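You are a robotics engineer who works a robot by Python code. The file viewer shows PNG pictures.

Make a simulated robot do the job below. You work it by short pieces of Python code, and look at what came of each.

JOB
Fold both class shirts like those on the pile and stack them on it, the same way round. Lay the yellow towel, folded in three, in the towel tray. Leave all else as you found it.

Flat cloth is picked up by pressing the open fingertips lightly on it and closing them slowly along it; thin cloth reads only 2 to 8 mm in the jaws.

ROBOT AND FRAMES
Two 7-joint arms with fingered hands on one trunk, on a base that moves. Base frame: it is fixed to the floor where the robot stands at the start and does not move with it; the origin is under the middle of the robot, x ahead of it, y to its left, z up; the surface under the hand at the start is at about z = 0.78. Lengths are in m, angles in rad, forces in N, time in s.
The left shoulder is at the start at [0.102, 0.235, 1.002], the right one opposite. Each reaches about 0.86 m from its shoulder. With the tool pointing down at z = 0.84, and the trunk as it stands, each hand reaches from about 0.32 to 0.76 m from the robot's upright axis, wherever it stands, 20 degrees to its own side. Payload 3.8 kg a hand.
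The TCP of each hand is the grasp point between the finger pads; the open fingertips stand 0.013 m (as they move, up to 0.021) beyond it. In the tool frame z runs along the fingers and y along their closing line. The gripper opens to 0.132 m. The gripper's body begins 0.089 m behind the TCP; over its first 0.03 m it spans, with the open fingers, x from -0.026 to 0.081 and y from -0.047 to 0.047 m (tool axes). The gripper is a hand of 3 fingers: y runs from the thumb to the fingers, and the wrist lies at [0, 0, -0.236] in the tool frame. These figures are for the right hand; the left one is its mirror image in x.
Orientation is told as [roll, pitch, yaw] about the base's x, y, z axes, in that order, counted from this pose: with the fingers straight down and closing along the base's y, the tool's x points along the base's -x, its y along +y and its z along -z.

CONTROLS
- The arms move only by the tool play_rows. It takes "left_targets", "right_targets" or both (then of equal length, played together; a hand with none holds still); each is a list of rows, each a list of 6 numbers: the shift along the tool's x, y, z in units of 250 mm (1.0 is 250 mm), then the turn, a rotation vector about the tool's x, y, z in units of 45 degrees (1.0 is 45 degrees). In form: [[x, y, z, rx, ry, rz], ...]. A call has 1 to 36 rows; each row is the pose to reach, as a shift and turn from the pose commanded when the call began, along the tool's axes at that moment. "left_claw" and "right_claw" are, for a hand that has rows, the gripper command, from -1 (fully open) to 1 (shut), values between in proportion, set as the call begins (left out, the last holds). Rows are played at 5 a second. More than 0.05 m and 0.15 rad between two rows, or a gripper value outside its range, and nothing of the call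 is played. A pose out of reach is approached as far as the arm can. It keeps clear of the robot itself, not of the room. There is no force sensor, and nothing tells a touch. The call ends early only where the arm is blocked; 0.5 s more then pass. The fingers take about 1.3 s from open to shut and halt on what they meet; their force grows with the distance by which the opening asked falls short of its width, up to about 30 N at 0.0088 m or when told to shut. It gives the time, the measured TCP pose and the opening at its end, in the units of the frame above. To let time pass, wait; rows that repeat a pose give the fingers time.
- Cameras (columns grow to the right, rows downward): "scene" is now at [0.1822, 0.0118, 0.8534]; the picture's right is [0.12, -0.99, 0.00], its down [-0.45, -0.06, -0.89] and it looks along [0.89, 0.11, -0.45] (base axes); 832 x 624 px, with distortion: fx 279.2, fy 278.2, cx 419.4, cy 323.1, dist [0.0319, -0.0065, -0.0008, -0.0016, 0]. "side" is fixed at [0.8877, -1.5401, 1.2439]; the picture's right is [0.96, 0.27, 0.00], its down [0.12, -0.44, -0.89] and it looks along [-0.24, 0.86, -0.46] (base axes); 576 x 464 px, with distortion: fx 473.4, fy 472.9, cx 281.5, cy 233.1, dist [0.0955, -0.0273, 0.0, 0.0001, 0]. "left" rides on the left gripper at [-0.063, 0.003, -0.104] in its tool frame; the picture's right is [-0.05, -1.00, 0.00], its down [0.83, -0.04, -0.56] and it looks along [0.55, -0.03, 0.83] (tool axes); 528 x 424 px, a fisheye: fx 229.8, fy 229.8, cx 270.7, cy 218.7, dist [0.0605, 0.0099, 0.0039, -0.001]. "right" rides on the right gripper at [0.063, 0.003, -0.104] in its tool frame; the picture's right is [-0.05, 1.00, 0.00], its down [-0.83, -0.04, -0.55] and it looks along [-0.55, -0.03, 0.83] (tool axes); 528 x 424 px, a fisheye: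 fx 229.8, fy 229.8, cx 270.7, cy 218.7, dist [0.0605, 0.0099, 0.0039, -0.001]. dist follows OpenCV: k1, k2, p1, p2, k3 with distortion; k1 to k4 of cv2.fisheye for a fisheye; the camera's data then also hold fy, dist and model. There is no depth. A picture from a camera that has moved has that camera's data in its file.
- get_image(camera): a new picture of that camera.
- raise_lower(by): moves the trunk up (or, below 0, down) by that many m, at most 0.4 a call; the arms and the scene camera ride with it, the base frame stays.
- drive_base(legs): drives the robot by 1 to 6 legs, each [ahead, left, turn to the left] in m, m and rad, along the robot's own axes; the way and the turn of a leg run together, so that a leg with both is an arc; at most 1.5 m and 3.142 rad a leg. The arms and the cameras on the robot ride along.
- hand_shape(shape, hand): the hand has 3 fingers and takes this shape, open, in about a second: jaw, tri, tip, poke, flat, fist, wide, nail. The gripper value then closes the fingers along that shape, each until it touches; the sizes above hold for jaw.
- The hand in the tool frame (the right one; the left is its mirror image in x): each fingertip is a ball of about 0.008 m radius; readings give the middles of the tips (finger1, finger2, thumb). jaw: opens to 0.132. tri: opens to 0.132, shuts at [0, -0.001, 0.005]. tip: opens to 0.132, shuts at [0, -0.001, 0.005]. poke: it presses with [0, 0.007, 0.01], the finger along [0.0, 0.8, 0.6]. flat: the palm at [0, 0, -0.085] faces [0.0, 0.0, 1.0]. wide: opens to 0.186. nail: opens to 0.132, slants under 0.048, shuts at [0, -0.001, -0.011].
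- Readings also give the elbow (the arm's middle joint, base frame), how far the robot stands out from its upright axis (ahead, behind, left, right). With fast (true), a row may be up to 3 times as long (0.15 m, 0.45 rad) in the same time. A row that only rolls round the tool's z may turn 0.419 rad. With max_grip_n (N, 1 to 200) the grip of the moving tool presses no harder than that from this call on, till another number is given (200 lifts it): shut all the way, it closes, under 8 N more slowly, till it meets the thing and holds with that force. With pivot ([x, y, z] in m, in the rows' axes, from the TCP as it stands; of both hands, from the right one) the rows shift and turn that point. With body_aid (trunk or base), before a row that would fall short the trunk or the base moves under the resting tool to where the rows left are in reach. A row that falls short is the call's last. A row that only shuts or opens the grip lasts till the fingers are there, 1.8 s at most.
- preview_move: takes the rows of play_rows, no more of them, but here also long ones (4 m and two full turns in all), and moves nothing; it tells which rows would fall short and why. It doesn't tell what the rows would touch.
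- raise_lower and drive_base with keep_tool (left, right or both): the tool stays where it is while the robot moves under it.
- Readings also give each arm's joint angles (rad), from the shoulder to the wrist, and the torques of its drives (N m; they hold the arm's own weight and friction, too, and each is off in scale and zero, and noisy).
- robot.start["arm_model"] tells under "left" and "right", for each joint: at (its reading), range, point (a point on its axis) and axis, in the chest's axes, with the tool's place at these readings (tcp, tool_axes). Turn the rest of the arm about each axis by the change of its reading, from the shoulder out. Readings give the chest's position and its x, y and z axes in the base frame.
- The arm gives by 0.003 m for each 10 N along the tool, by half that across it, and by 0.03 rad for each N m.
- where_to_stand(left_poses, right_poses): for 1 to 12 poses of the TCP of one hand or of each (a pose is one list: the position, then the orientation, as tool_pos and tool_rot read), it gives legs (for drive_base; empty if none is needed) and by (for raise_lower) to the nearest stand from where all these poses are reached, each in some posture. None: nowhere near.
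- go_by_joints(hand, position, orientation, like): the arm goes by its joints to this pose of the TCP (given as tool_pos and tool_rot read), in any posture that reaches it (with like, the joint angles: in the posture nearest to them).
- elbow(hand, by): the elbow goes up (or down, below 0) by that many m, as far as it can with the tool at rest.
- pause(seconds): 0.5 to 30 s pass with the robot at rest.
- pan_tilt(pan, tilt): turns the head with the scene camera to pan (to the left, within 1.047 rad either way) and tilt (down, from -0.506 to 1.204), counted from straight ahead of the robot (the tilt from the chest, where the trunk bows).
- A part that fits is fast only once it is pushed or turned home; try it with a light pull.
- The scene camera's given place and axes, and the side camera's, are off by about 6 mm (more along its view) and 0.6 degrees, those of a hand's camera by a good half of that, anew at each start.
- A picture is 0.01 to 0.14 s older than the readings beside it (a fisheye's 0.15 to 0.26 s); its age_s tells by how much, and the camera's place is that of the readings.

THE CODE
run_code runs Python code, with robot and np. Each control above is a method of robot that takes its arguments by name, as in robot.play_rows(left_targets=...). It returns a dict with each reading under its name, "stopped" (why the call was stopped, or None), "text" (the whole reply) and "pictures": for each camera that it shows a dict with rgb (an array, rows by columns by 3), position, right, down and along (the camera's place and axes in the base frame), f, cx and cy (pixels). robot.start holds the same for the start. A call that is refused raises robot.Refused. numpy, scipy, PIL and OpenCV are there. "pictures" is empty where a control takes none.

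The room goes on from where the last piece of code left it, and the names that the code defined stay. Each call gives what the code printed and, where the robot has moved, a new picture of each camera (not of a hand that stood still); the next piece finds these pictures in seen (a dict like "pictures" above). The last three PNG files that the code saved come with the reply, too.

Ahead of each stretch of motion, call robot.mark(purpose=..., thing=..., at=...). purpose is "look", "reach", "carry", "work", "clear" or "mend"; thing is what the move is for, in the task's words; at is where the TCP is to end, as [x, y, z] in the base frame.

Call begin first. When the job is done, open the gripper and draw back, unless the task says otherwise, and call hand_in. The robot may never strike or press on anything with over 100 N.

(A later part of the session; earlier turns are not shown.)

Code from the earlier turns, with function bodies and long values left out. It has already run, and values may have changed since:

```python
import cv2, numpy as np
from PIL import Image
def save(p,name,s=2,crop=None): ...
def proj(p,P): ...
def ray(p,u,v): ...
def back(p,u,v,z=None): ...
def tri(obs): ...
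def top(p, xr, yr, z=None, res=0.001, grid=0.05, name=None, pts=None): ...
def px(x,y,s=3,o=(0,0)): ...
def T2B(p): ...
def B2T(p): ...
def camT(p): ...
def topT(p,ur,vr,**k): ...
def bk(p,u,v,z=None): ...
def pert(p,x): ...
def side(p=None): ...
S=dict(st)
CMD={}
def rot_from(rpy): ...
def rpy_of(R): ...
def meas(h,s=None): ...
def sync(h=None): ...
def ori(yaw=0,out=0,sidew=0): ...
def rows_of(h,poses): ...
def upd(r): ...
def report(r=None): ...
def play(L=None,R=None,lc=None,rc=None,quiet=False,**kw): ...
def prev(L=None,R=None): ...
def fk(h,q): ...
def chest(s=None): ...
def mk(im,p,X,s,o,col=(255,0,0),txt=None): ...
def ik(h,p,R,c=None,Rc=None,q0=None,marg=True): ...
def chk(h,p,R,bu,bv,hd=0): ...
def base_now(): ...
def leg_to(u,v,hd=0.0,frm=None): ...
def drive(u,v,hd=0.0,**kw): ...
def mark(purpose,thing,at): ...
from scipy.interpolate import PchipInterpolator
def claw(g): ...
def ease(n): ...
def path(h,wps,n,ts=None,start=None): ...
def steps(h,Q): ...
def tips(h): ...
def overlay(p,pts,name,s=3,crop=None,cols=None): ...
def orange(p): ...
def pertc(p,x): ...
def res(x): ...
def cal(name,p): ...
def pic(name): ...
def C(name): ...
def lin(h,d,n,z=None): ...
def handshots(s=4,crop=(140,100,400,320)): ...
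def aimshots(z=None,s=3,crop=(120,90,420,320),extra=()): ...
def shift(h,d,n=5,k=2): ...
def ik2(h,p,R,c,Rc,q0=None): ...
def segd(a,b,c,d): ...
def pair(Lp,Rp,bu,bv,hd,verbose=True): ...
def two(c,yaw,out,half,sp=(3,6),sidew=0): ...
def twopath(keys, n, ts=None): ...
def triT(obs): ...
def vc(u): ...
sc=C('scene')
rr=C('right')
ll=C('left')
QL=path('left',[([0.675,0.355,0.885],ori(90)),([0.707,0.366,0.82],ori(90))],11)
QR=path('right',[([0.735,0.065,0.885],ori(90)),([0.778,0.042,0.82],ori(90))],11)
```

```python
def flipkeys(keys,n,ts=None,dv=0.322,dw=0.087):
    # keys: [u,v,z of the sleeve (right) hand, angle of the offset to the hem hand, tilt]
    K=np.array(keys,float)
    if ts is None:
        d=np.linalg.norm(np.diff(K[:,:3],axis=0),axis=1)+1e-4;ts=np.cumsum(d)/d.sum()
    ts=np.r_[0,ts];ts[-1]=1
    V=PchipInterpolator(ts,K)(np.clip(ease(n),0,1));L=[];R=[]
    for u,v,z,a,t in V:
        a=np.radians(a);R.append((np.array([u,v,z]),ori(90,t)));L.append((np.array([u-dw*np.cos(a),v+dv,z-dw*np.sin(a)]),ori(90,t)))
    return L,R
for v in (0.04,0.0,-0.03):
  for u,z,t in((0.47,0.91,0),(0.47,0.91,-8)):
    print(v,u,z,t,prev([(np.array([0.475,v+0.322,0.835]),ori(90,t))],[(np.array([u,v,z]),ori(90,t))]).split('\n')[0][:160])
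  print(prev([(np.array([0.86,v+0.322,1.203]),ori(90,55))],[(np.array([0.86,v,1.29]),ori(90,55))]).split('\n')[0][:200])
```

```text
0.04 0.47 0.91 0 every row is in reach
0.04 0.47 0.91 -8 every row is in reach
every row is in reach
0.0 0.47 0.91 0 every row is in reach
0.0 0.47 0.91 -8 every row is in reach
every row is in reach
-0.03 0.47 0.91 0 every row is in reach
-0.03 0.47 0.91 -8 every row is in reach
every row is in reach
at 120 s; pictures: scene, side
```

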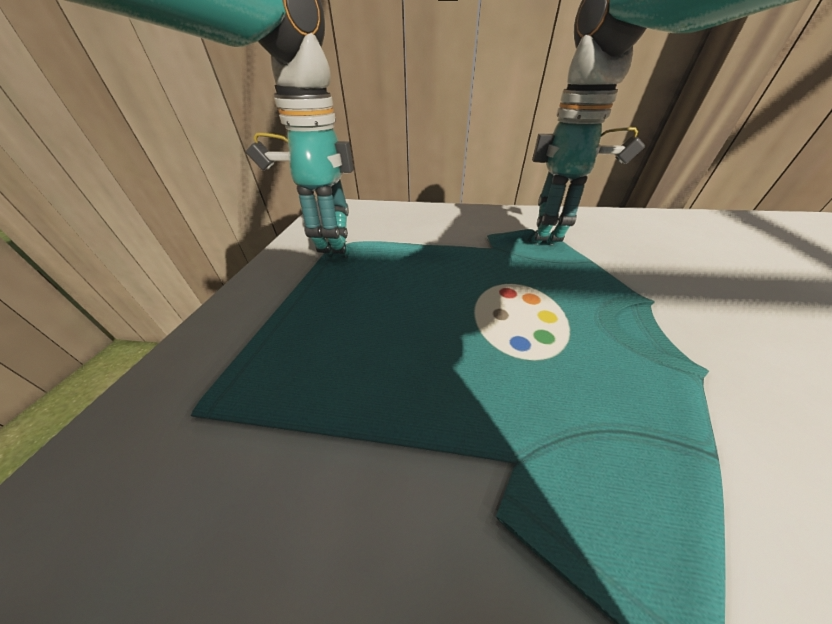

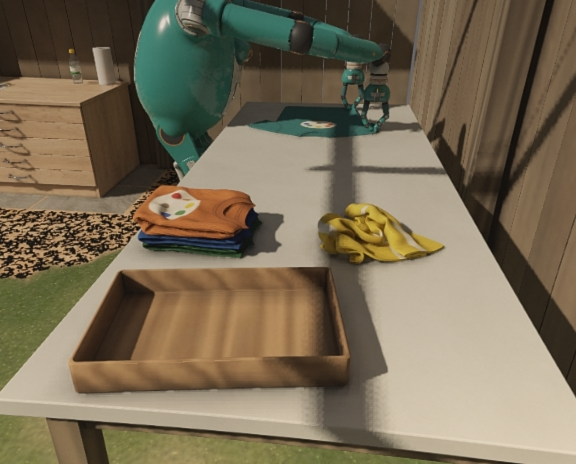

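```python
keys=[[0.766,0.042,0.7935,0,0],[0.764,0.042,0.86,25,3],[0.775,0.032,0.99,55,15],[0.805,0.005,1.15,78,35],[0.84,-0.022,1.255,88,50],[0.855,-0.03,1.29,90,55]]
QL,QR=flipkeys(keys,24)
# blend the small start offset of the hem hand away
d0=CMD['left'][0]-np.array([0.766-0.087,0.042+0.322,0.7935])
QL=[(p+d0*max(0,1-(i+1)/12),R) for i,(p,R) in enumerate(QL)]
print(steps('left',QL),steps('right',QR),[round(np.linalg.norm(a[0]-b[0]),3) for a,b in zip(QL,QR)][::3]);t=prev(QL,QR);print(t)
if t.startswith('every'):
    mark('work','teal class shirt',QL[-1][0])
    r=play(QL,QR,1,1,max_grip_n=20)
    save(pic('side'),'b.png',6,(300,0,460,150))
```

```text
(np.float64(0.0281), 0.062) (np.float64(0.0286), 0.062) [np.float64(0.333), np.float64(0.333), np.float64(0.333), np.float64(0.334), np.float64(0.334), np.float64(0.334), np.float64(0.334), np.float64(0.334)]
every row is in reach
left fingertips at the last pose, as now bent (base frame): [[0.797, 0.438, 1.193], [0.8, 0.414, 1.193], [0.807, 0.427, 1.205]]
right fingertips at the last pose, as now bent (base frame): [[0.851, 0.098, 1.281], [0.848, 0.122, 1.281], [0.857, 0.111, 1.294]]
left uvz [0.8568 0.294  1.2016] err mm [ 1.8  2.  -1.4] angerr 0.005 gap 0.0 q [ 2.03  0.64 -1.18  1.09 -2.12  1.17  0.87]
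right uvz [ 0.8535 -0.0286  1.2889] err mm [-1.5  1.4 -1.1] angerr 0.008 gap 0.0 q [ 2.04  1.14 -1.12  1.28  1.17 -1.31 -2.42]
t 125.7 stopped None
at 127 s; pictures: scene, right, left, side, b.png
```

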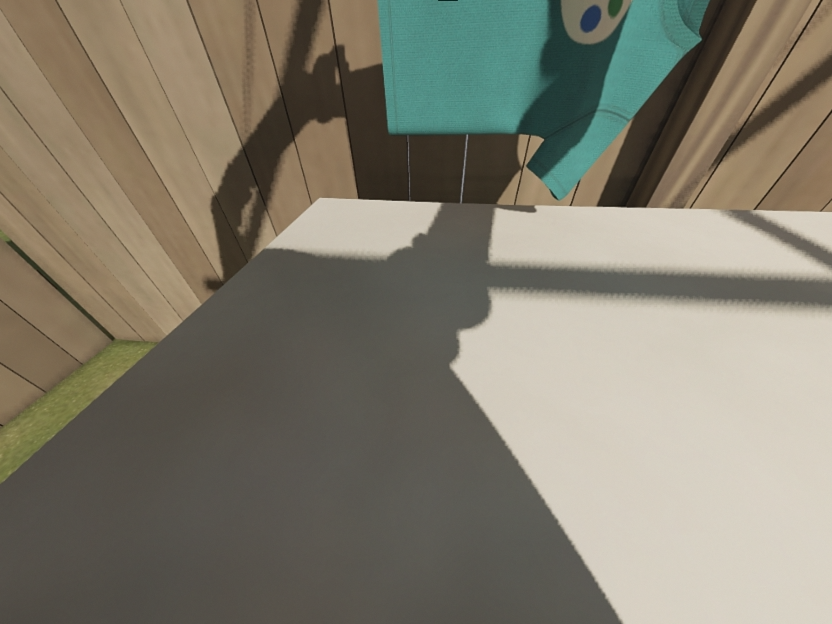

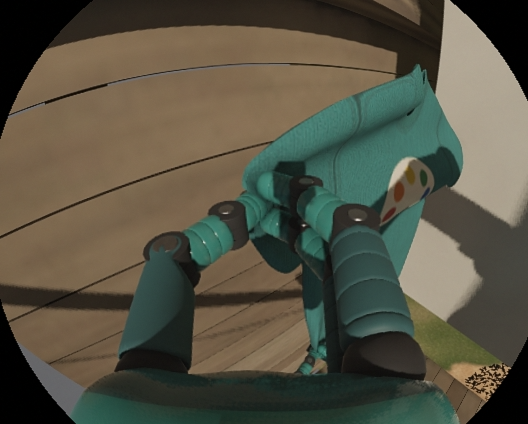

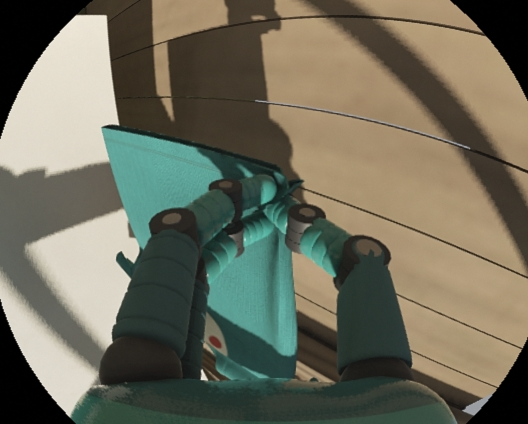

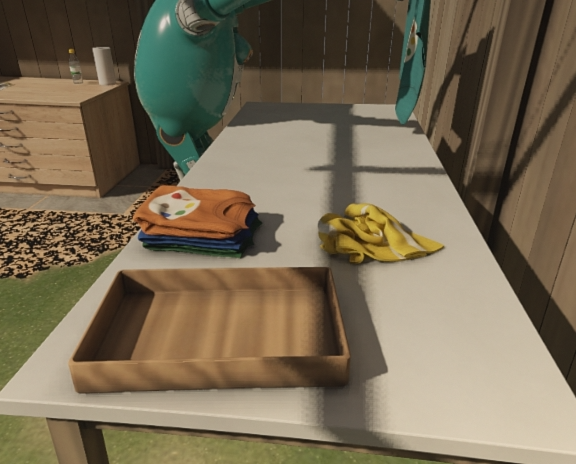

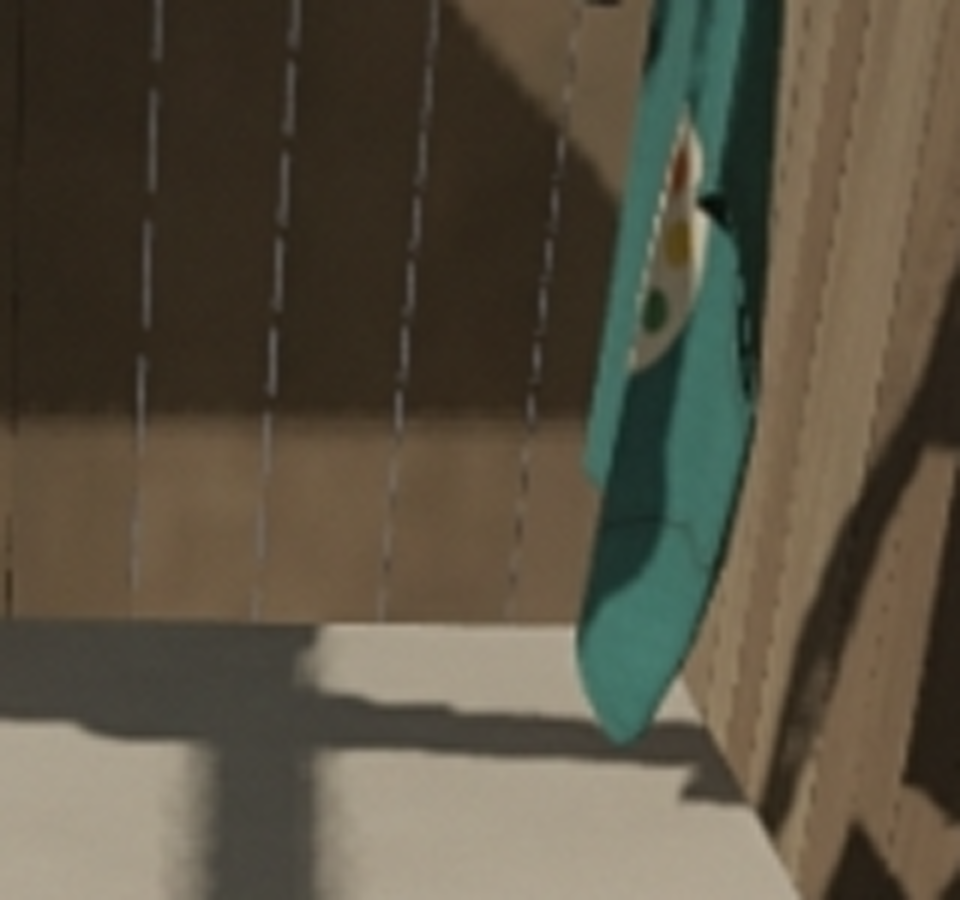

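```python
print('tip',triT([(C('scene'),559,198),(C('side'),*px(625,745,6,(300,0)))]))
keys=[[0.855,-0.03,1.29,90,55],[0.835,-0.03,1.256,90,53],[0.765,-0.03,1.228,92,48],[0.665,-0.03,1.16,96,38],[0.55,-0.03,1.06,100,22],[0.478,-0.03,0.98,103,6]]
QL,QR=flipkeys(keys,24)
print(steps('left',QL),steps('right',QR));t=prev(QL,QR);print(t)
if t.startswith('every'):
    mark('work','teal class shirt',QL[-1][0])
    r=play(QL,QR)
    a=topT(pic('left'),(0.4,0.9),(-0.2,0.4),res=0.0007)
    b=topT(pic('right'),(0.4,0.9),(-0.2,0.4),res=0.0007)
    Image.fromarray(np.hstack([a,b])).save('t1.png')
    save(pic('side'),'b.png',6,(240,40,420,160))
```

```text
tip (array([0.8631, 0.0064, 0.8201]), [[0.0, -0.6], [-0.1, 0.3]])
(np.float64(0.0264), 0.051) (np.float64(0.0273), 0.051)
every row is in reach
left fingertips at the last pose, as now bent (base frame): [[0.438, 0.38, 0.889], [0.442, 0.356, 0.888], [0.451, 0.37, 0.89]]
right fingertips at the last pose, as now bent (base frame): [[0.474, 0.036, 0.975], [0.471, 0.059, 0.974], [0.483, 0.049, 0.977]]
left uvz [0.4984 0.2941 0.8953] err mm [0.8 2.1 0.1] angerr 0.004 gap 0.0 q [ 1.61  0.87 -1.29  2.12 -1.75  1.5   1.48]
right uvz [ 0.4788 -0.0278  0.9807] err mm [0.8 2.2 0.7] angerr 0.003 gap 0.0 q [ 1.68  1.57 -1.2   2.45  1.7  -1.45 -1.75]
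t 136.5 stopped None
at 137 s; pictures: scene, right, left, side, t1.png, b.png
```

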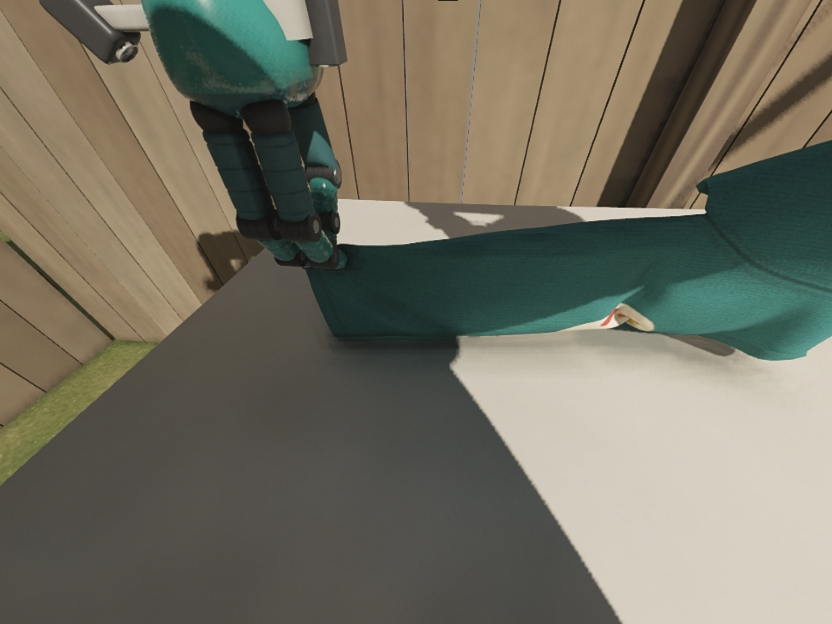

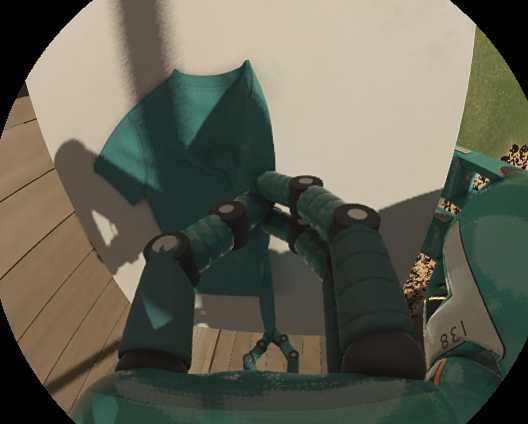

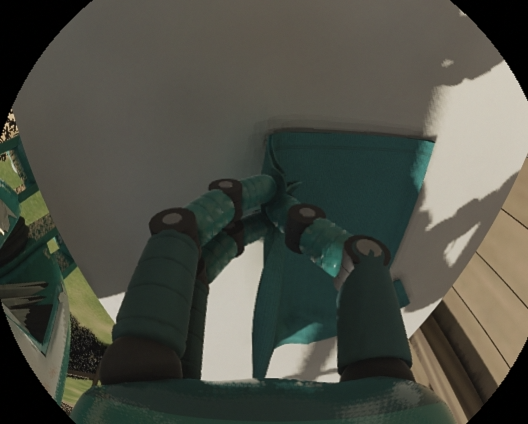

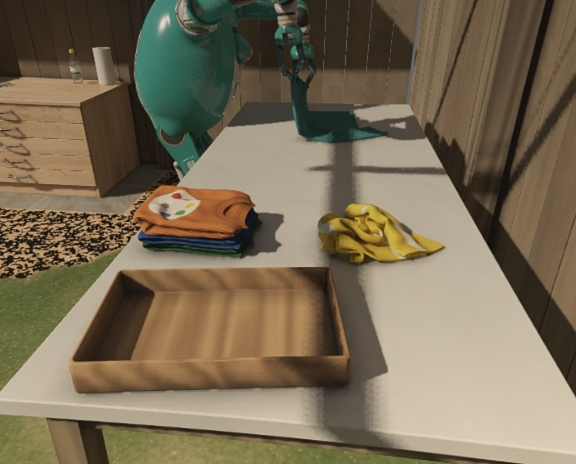

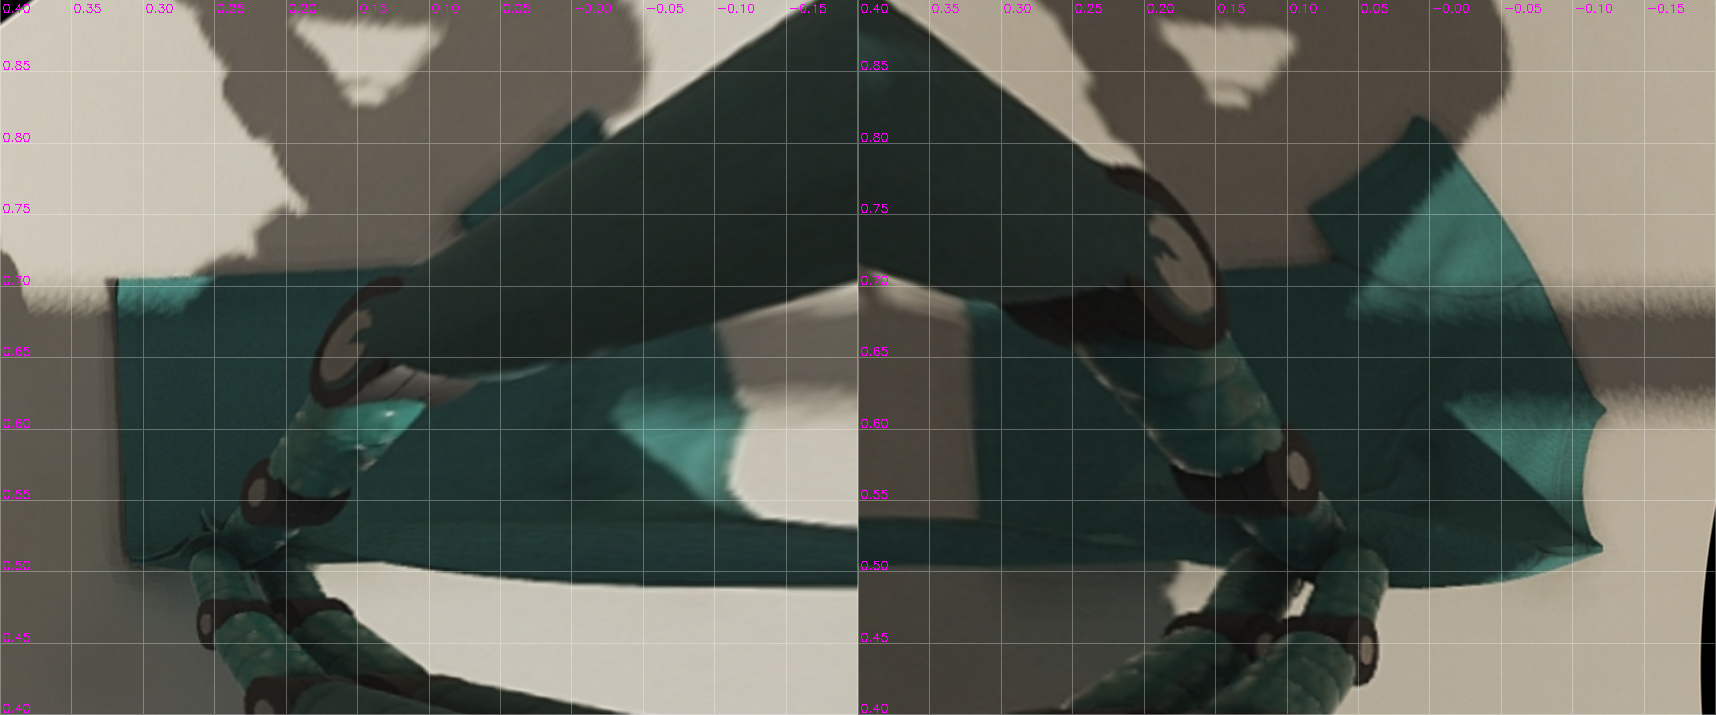

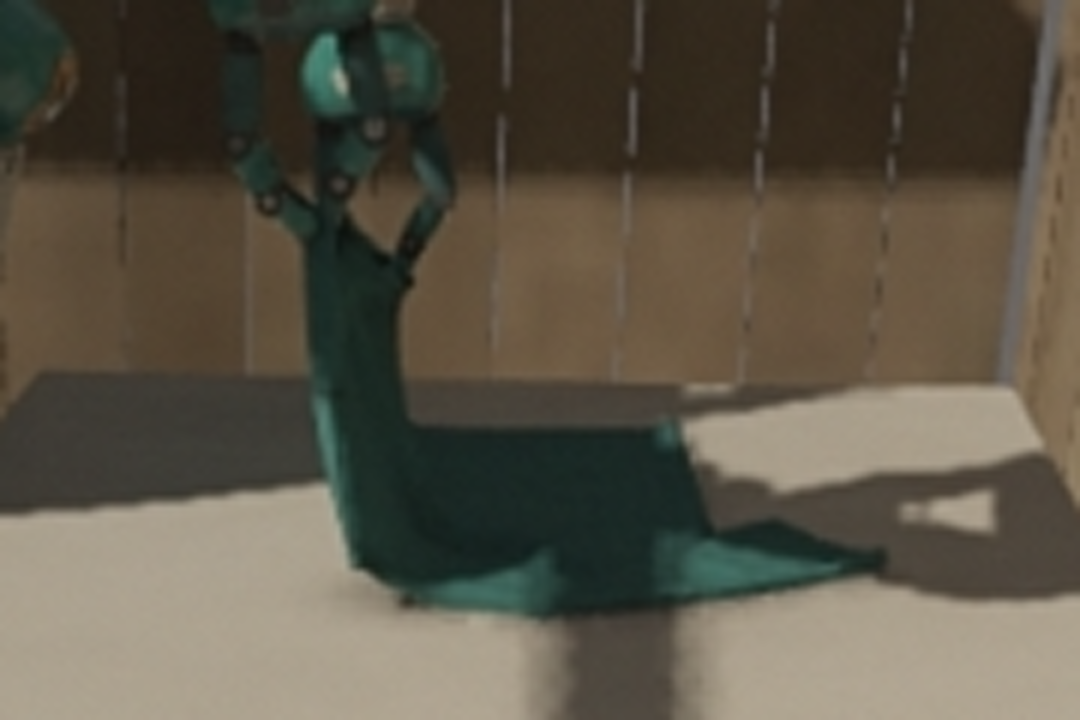

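```python
WR=[([0.464,-0.031,0.925],ori(90,-3)),([0.474,-0.031,0.888],ori(90,-8)),([0.528,-0.03,0.862],ori(90,-12)),([0.577,-0.028,0.812],ori(90,-15))]
WL=[([0.456,0.29,0.852],ori(90,3)),([0.443,0.289,0.826],ori(90,0)),([0.458,0.289,0.818],ori(90,-8)),([0.476,0.29,0.804],ori(90,-15))]
ts=[0.27,0.47,0.73,1]
QL=path('left',WL,16,ts);QR=path('right',WR,16,ts)
print([round(np.linalg.norm(a[0]-b[0]),3) for a,b in zip(QL,QR)][::2]);t=prev(QL,QR);print(t)
if t.startswith('every'):
    mark('work','teal class shirt',QL[-1][0])
    r=play(QL,QR)
    a=topT(pic('left'),(0.4,0.75),(0.05,0.38),res=0.0005,z=0.787,grid=0.025)
    b=topT(pic('right'),(0.4,0.75),(-0.17,0.2),res=0.0005,z=0.787,grid=0.025)
    Image.fromarray(np.hstack([a,b])).save('t1.png')
    topT(pic('scene'),(0.38,0.88),(-0.2,0.4),res=0.0006,z=0.785,name='t2.png');
```

```text
[np.float64(0.333), np.float64(0.331), np.float64(0.329), np.float64(0.328), np.float64(0.328), np.float64(0.33), np.float64(0.331), np.float64(0.333)]
every row is in reach
left fingertips at the last pose, as now bent (base frame): [[0.416, 0.374, 0.799], [0.419, 0.35, 0.798], [0.428, 0.364, 0.796]]
right fingertips at the last pose, as now bent (base frame): [[0.57, 0.053, 0.809], [0.566, 0.077, 0.808], [0.578, 0.067, 0.806]]
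left uvz [0.4756 0.2898 0.8033] err mm [-0.4 -0.2 -0.7] angerr 0.005 gap 0.0 q [ 1.48  0.73 -1.37  1.78 -1.57  1.49  1.24]
right uvz [ 0.5766 -0.0239  0.8119] err mm [-0.4  4.1 -0.1] angerr 0.003 gap 0.0 q [ 1.46  1.13 -1.41  1.67  1.71 -1.4  -2.21]
t 140.3 stopped None
at 140 s; pictures: scene, right, left, side, t1.png, t2.png
```

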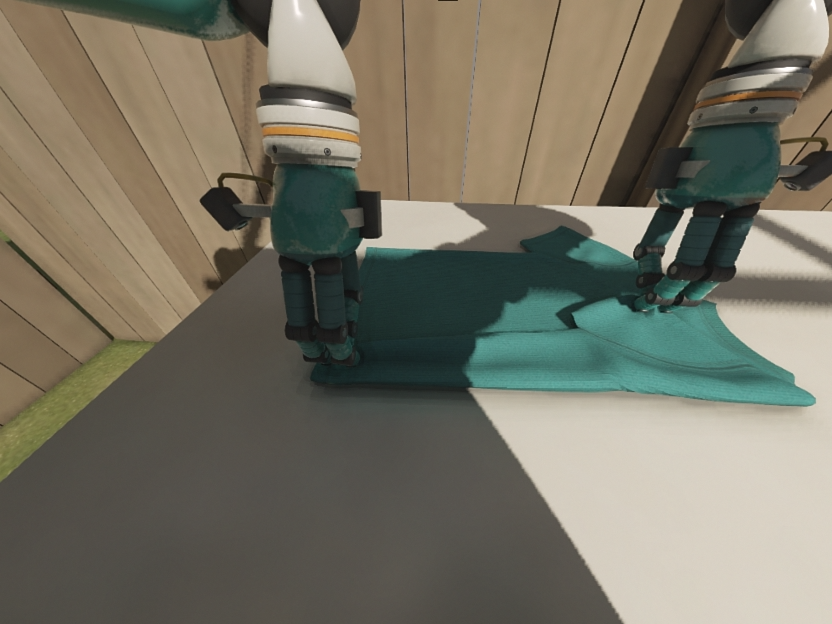

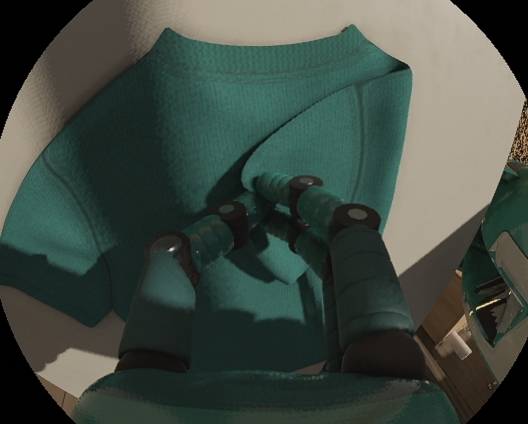

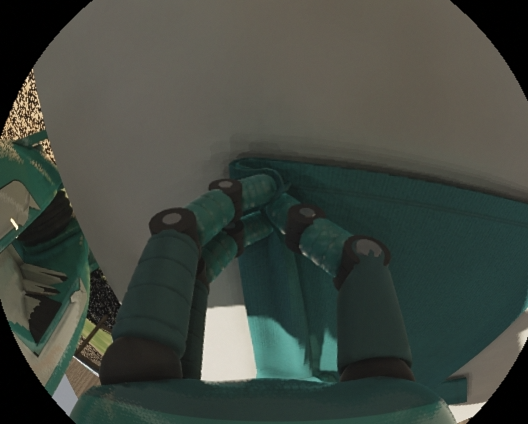

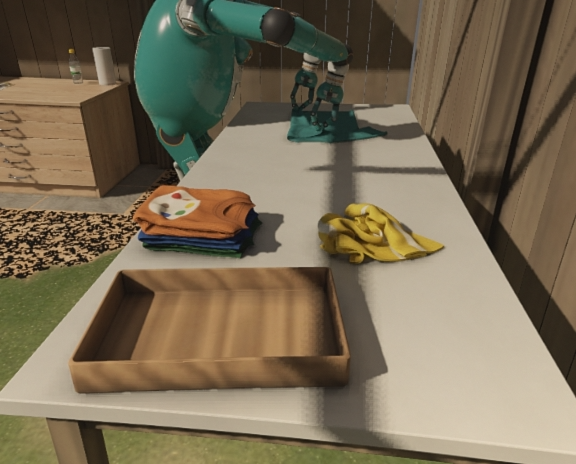

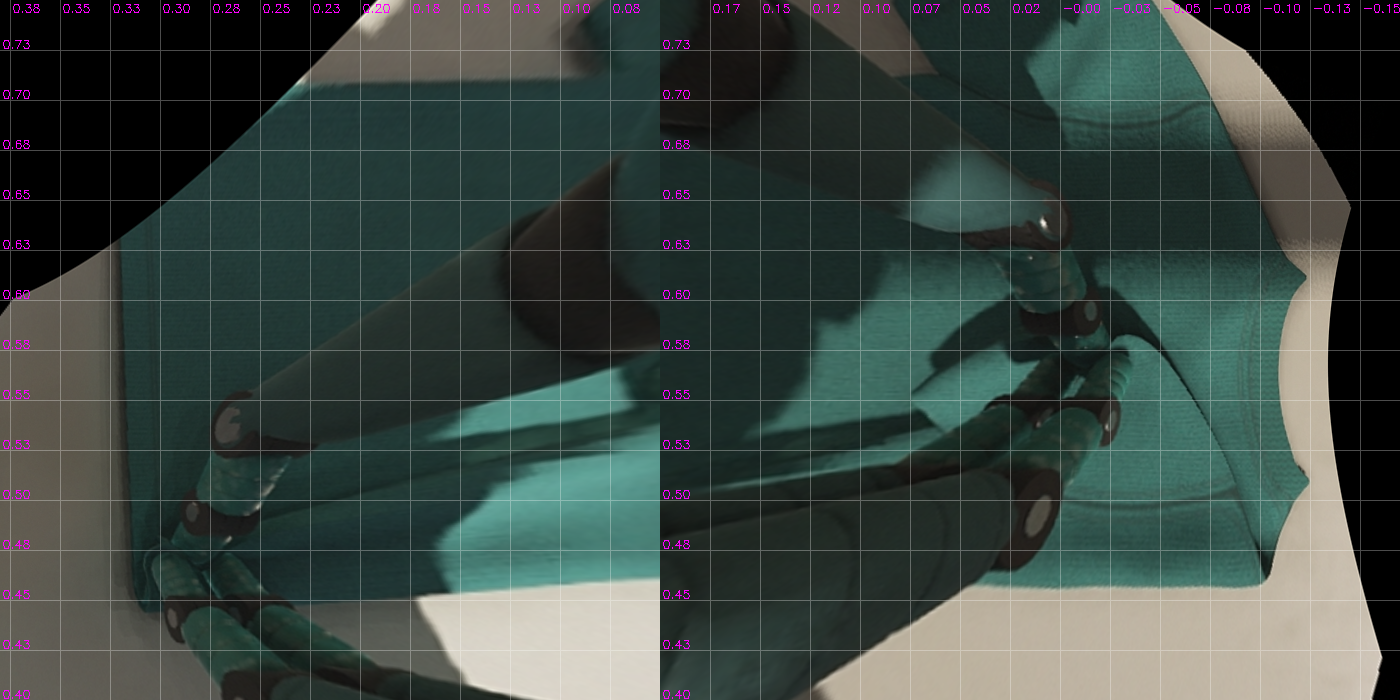

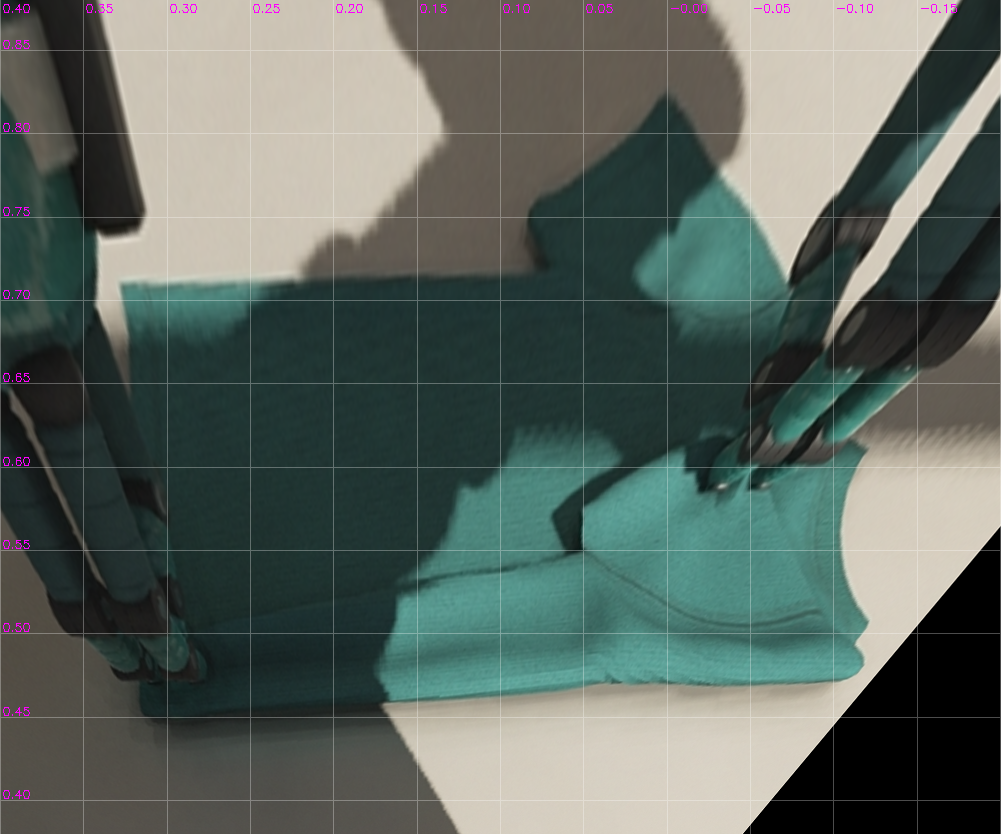

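```python
mark('work','teal class shirt',[0.598,-0.026,0.808])
r=play(path('left',[([0.489,0.291,0.804],ori(90,-15))],4),path('right',[([0.599,-0.026,0.808],ori(90,-15))],4))
WL=[([0.490,0.291,0.808],ori(90,-15)),([0.50,0.291,0.83],ori(90,-12)),([0.58,0.295,0.885],ori(90,0))]
WR=[([0.60,-0.026,0.812],ori(90,-15)),([0.61,-0.026,0.834],ori(90,-12)),([0.68,-0.015,0.885],ori(90,0))]
ts=[0.22,0.5,1]
mark('clear','teal class shirt',WL[-1][0])
r=play(path('left',WL,10,ts),path('right',WR,10,ts),claw(0.033),claw(0.033))
a=topT(pic('left'),(0.42,0.86),(0.05,0.38),res=0.0005,z=0.783,grid=0.025)
b=topT(pic('right'),(0.42,0.86),(-0.17,0.2),res=0.0005,z=0.783,grid=0.025)
Image.fromarray(np.hstack([a,b])).save('t1.png')
topT(pic('scene'),(0.38,0.88),(-0.2,0.4),res=0.0006,z=0.785,name='t2.png');
```

```text
left uvz [0.4887 0.2901 0.8034] err mm [-0.3 -0.9 -0.6] angerr 0.005 gap 0.0 q [ 1.49  0.72 -1.36  1.73 -1.56  1.5   1.2 ]
right uvz [ 0.5998 -0.025   0.8082] err mm [0.8 1.  0.2] angerr 0.003 gap 0.0 q [ 1.46  1.08 -1.41  1.56  1.72 -1.42 -2.27]
t 141.6 stopped None
left uvz [0.5794 0.2964 0.8845] err mm [-0.6  1.4 -0.5] angerr 0.006 gap 0.0335 q [ 1.63  0.76 -1.29  1.68 -1.63  1.51  1.15]
right uvz [ 0.68   -0.0119  0.8852] err mm [0.  3.1 0.2] angerr 0.009 gap 0.0334 q [ 1.6   1.1  -1.36  1.52  1.62 -1.41 -2.26]
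t 144.8 stopped None
at 145 s; pictures: scene, right, left, side, t1.png, t2.png
```

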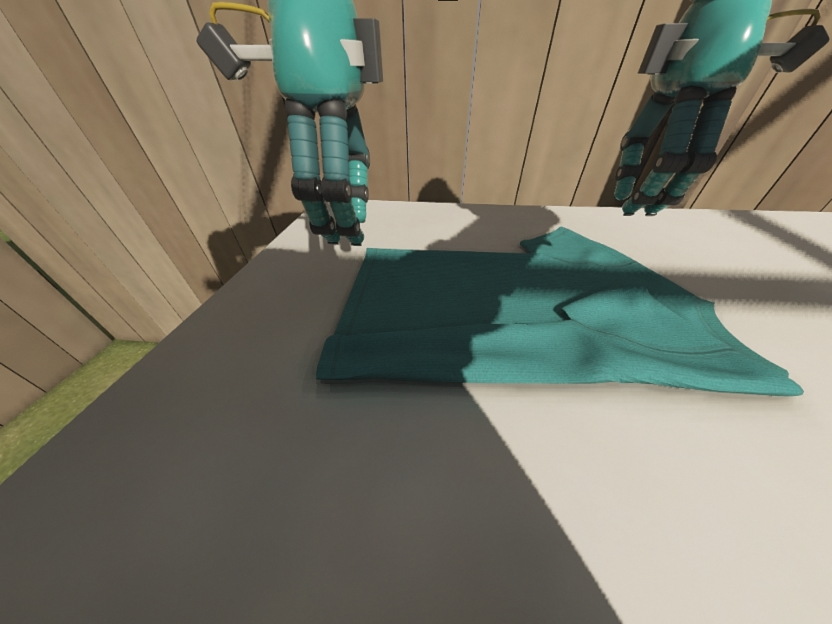

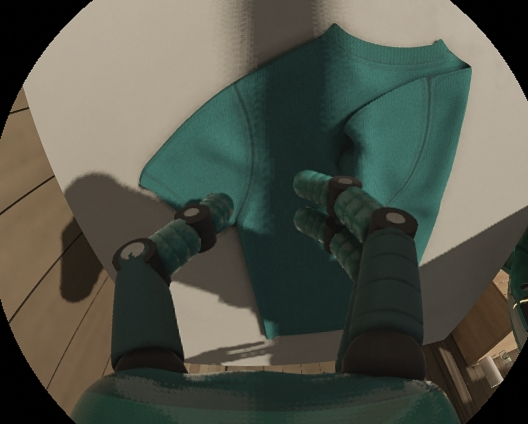

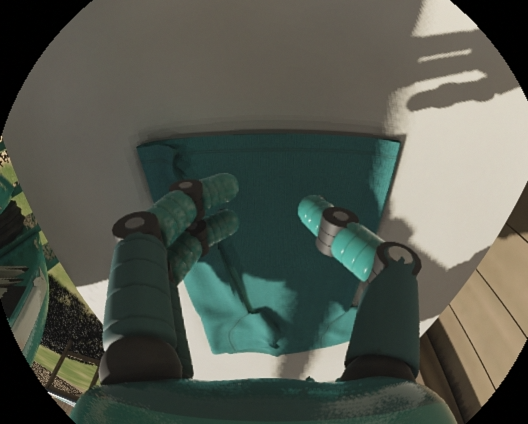

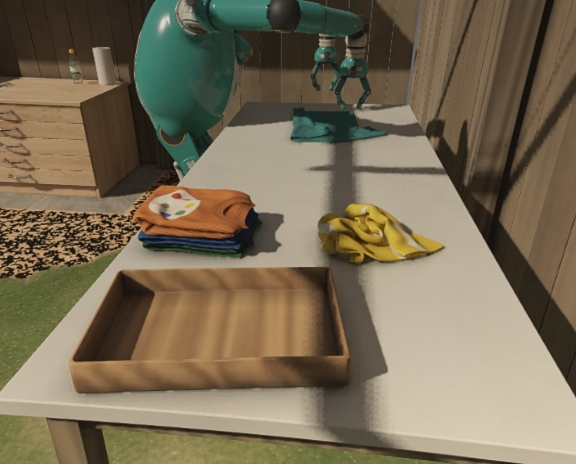

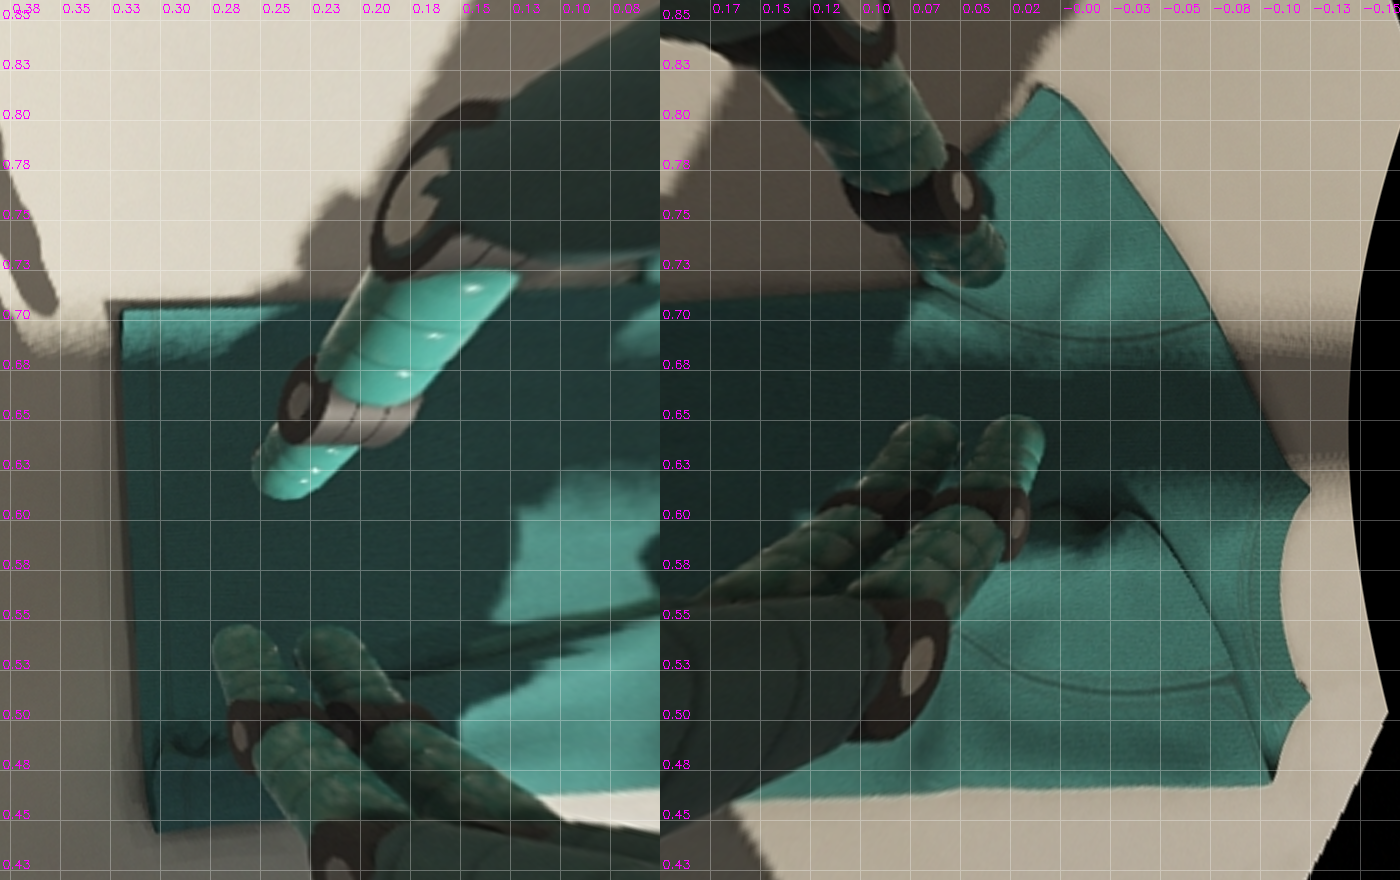

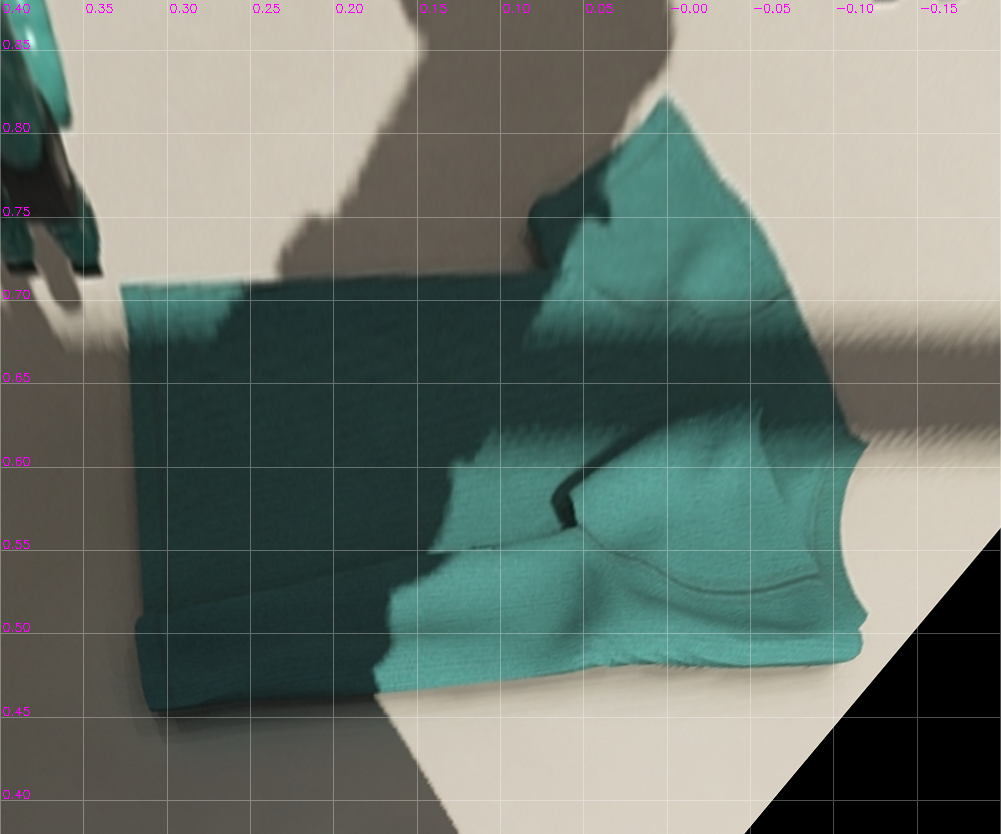

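```python
QL=path('left',[([0.655,0.297,0.855],ori(90)),([0.678,0.297,0.82],ori(90))],7)
QR=path('right',[([0.76,0.0,0.855],ori(90)),([0.783,0.003,0.82],ori(90))],7)
t=prev(QL+[(np.array([0.678,0.297,0.7935]),ori(90))],QR+[(np.array([0.785,0.003,0.7935]),ori(90))]);print(t)
if t.startswith('every'):
    mark('reach','teal class shirt',QL[-1][0])
    r=play(QL,QR);aimshots()
```

```text
every row is in reach
left fingertips at the last pose, as now bent (base frame): [[0.594, 0.41, 0.787], [0.598, 0.386, 0.787], [0.646, 0.406, 0.788]]
right fingertips at the last pose, as now bent (base frame): [[0.751, 0.115, 0.789], [0.747, 0.138, 0.789], [0.8, 0.135, 0.79]]
left uvz [0.6772 0.2989 0.8174] err mm [-0.8  1.9 -2.6] angerr 0.007 gap 0.0335 q [ 1.61  0.51 -1.33  1.08 -1.67  1.41  0.79]
right uvz [0.7819 0.0056 0.8189] err mm [-1.1  2.6 -1.1] angerr 0.005 gap 0.0334 q [ 1.58  0.68 -1.34  0.72  1.58 -1.38 -2.66]
t 146.8 stopped None
at 147 s; pictures: scene, right, left, side, hands.png
```

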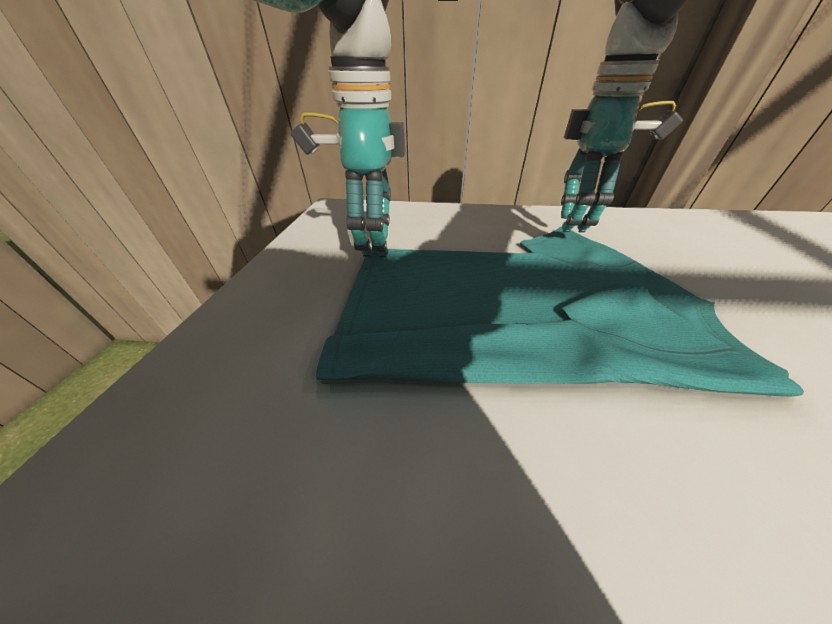

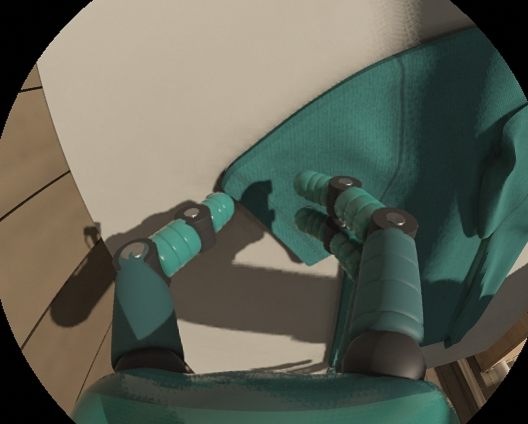

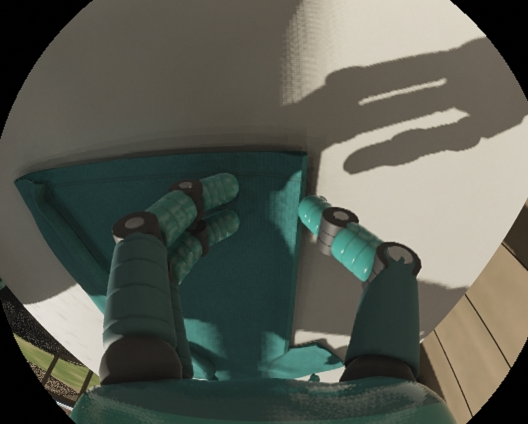

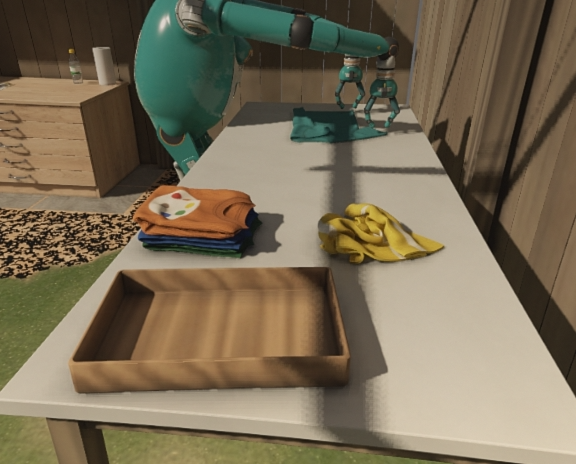

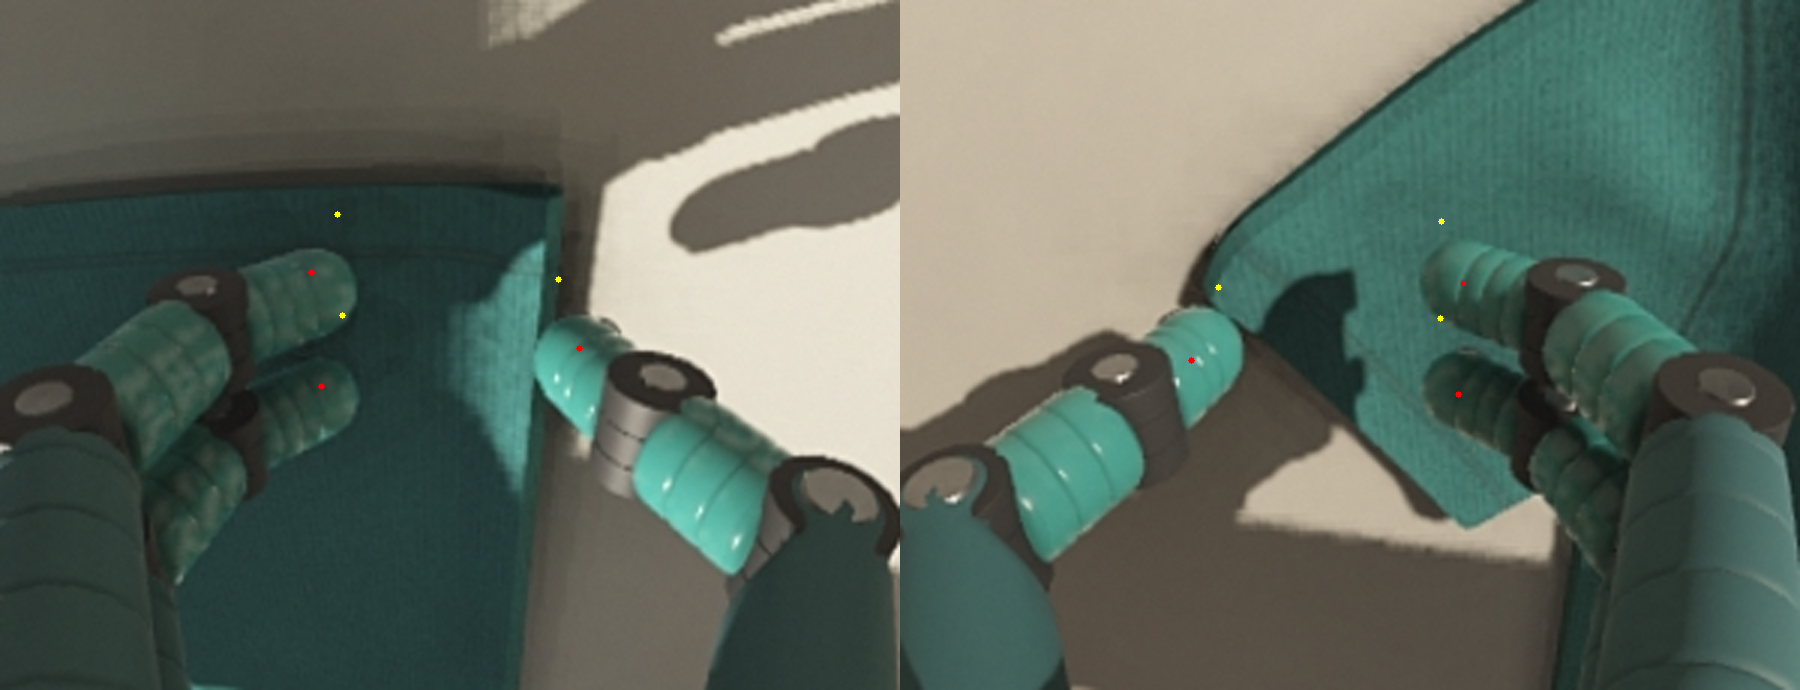

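```python
mark('reach','teal class shirt',[0.675,0.297,0.7935])
r=play(path('left',[([0.675,0.297,0.7935],ori(90))],4),path('right',[([0.78,0.002,0.7935],ori(90))],4))
mark('work','teal class shirt',[0.661,0.297,0.7935])
r=play(shift('left',[-0.014,0,0],5,2),shift('right',[-0.014,0,0],5,2),1,1,max_grip_n=6)
print(S['left_fingertips'],S['right_fingertips']);handshots(3)
topT(pic('scene'),(0.38,0.88),(-0.2,0.4),res=0.0006,z=0.785,name='t2.png');
```

```text
left uvz [0.6729 0.2971 0.7956] err mm [-2.1  0.1  2.1] angerr 0.006 gap 0.0335 q [ 1.57  0.49 -1.34  1.07 -1.69  1.38  0.79]
right uvz [0.7786 0.004  0.7957] err mm [-1.4  2.   2.2] angerr 0.006 gap 0.0337 q [ 1.54  0.65 -1.34  0.69  1.57 -1.34 -2.67]
t 148.0 stopped None
left uvz [0.6592 0.2973 0.7951] err mm [-1.8  0.3  1.6] angerr 0.005 gap 0.0001 q [ 1.56  0.54 -1.35  1.17 -1.7   1.38  0.85]
right uvz [0.7667 0.004  0.7963] err mm [0.7 2.  2.8] angerr 0.005 gap 0.0014 q [ 1.55  0.72 -1.4   0.85  1.6  -1.31 -2.59]
t 149.5 stopped None
[[-0.0125, 0.0082, 0.0056], [0.0117, 0.0076, 0.0044], [0.0004, -0.0095, 0.0058]] [[0.0119, 0.0092, 0.0046], [-0.0123, 0.0076, 0.0049], [-0.0006, -0.0088, 0.0038]]
at 150 s; pictures: scene, right, left, side, hands.png, t2.png
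```

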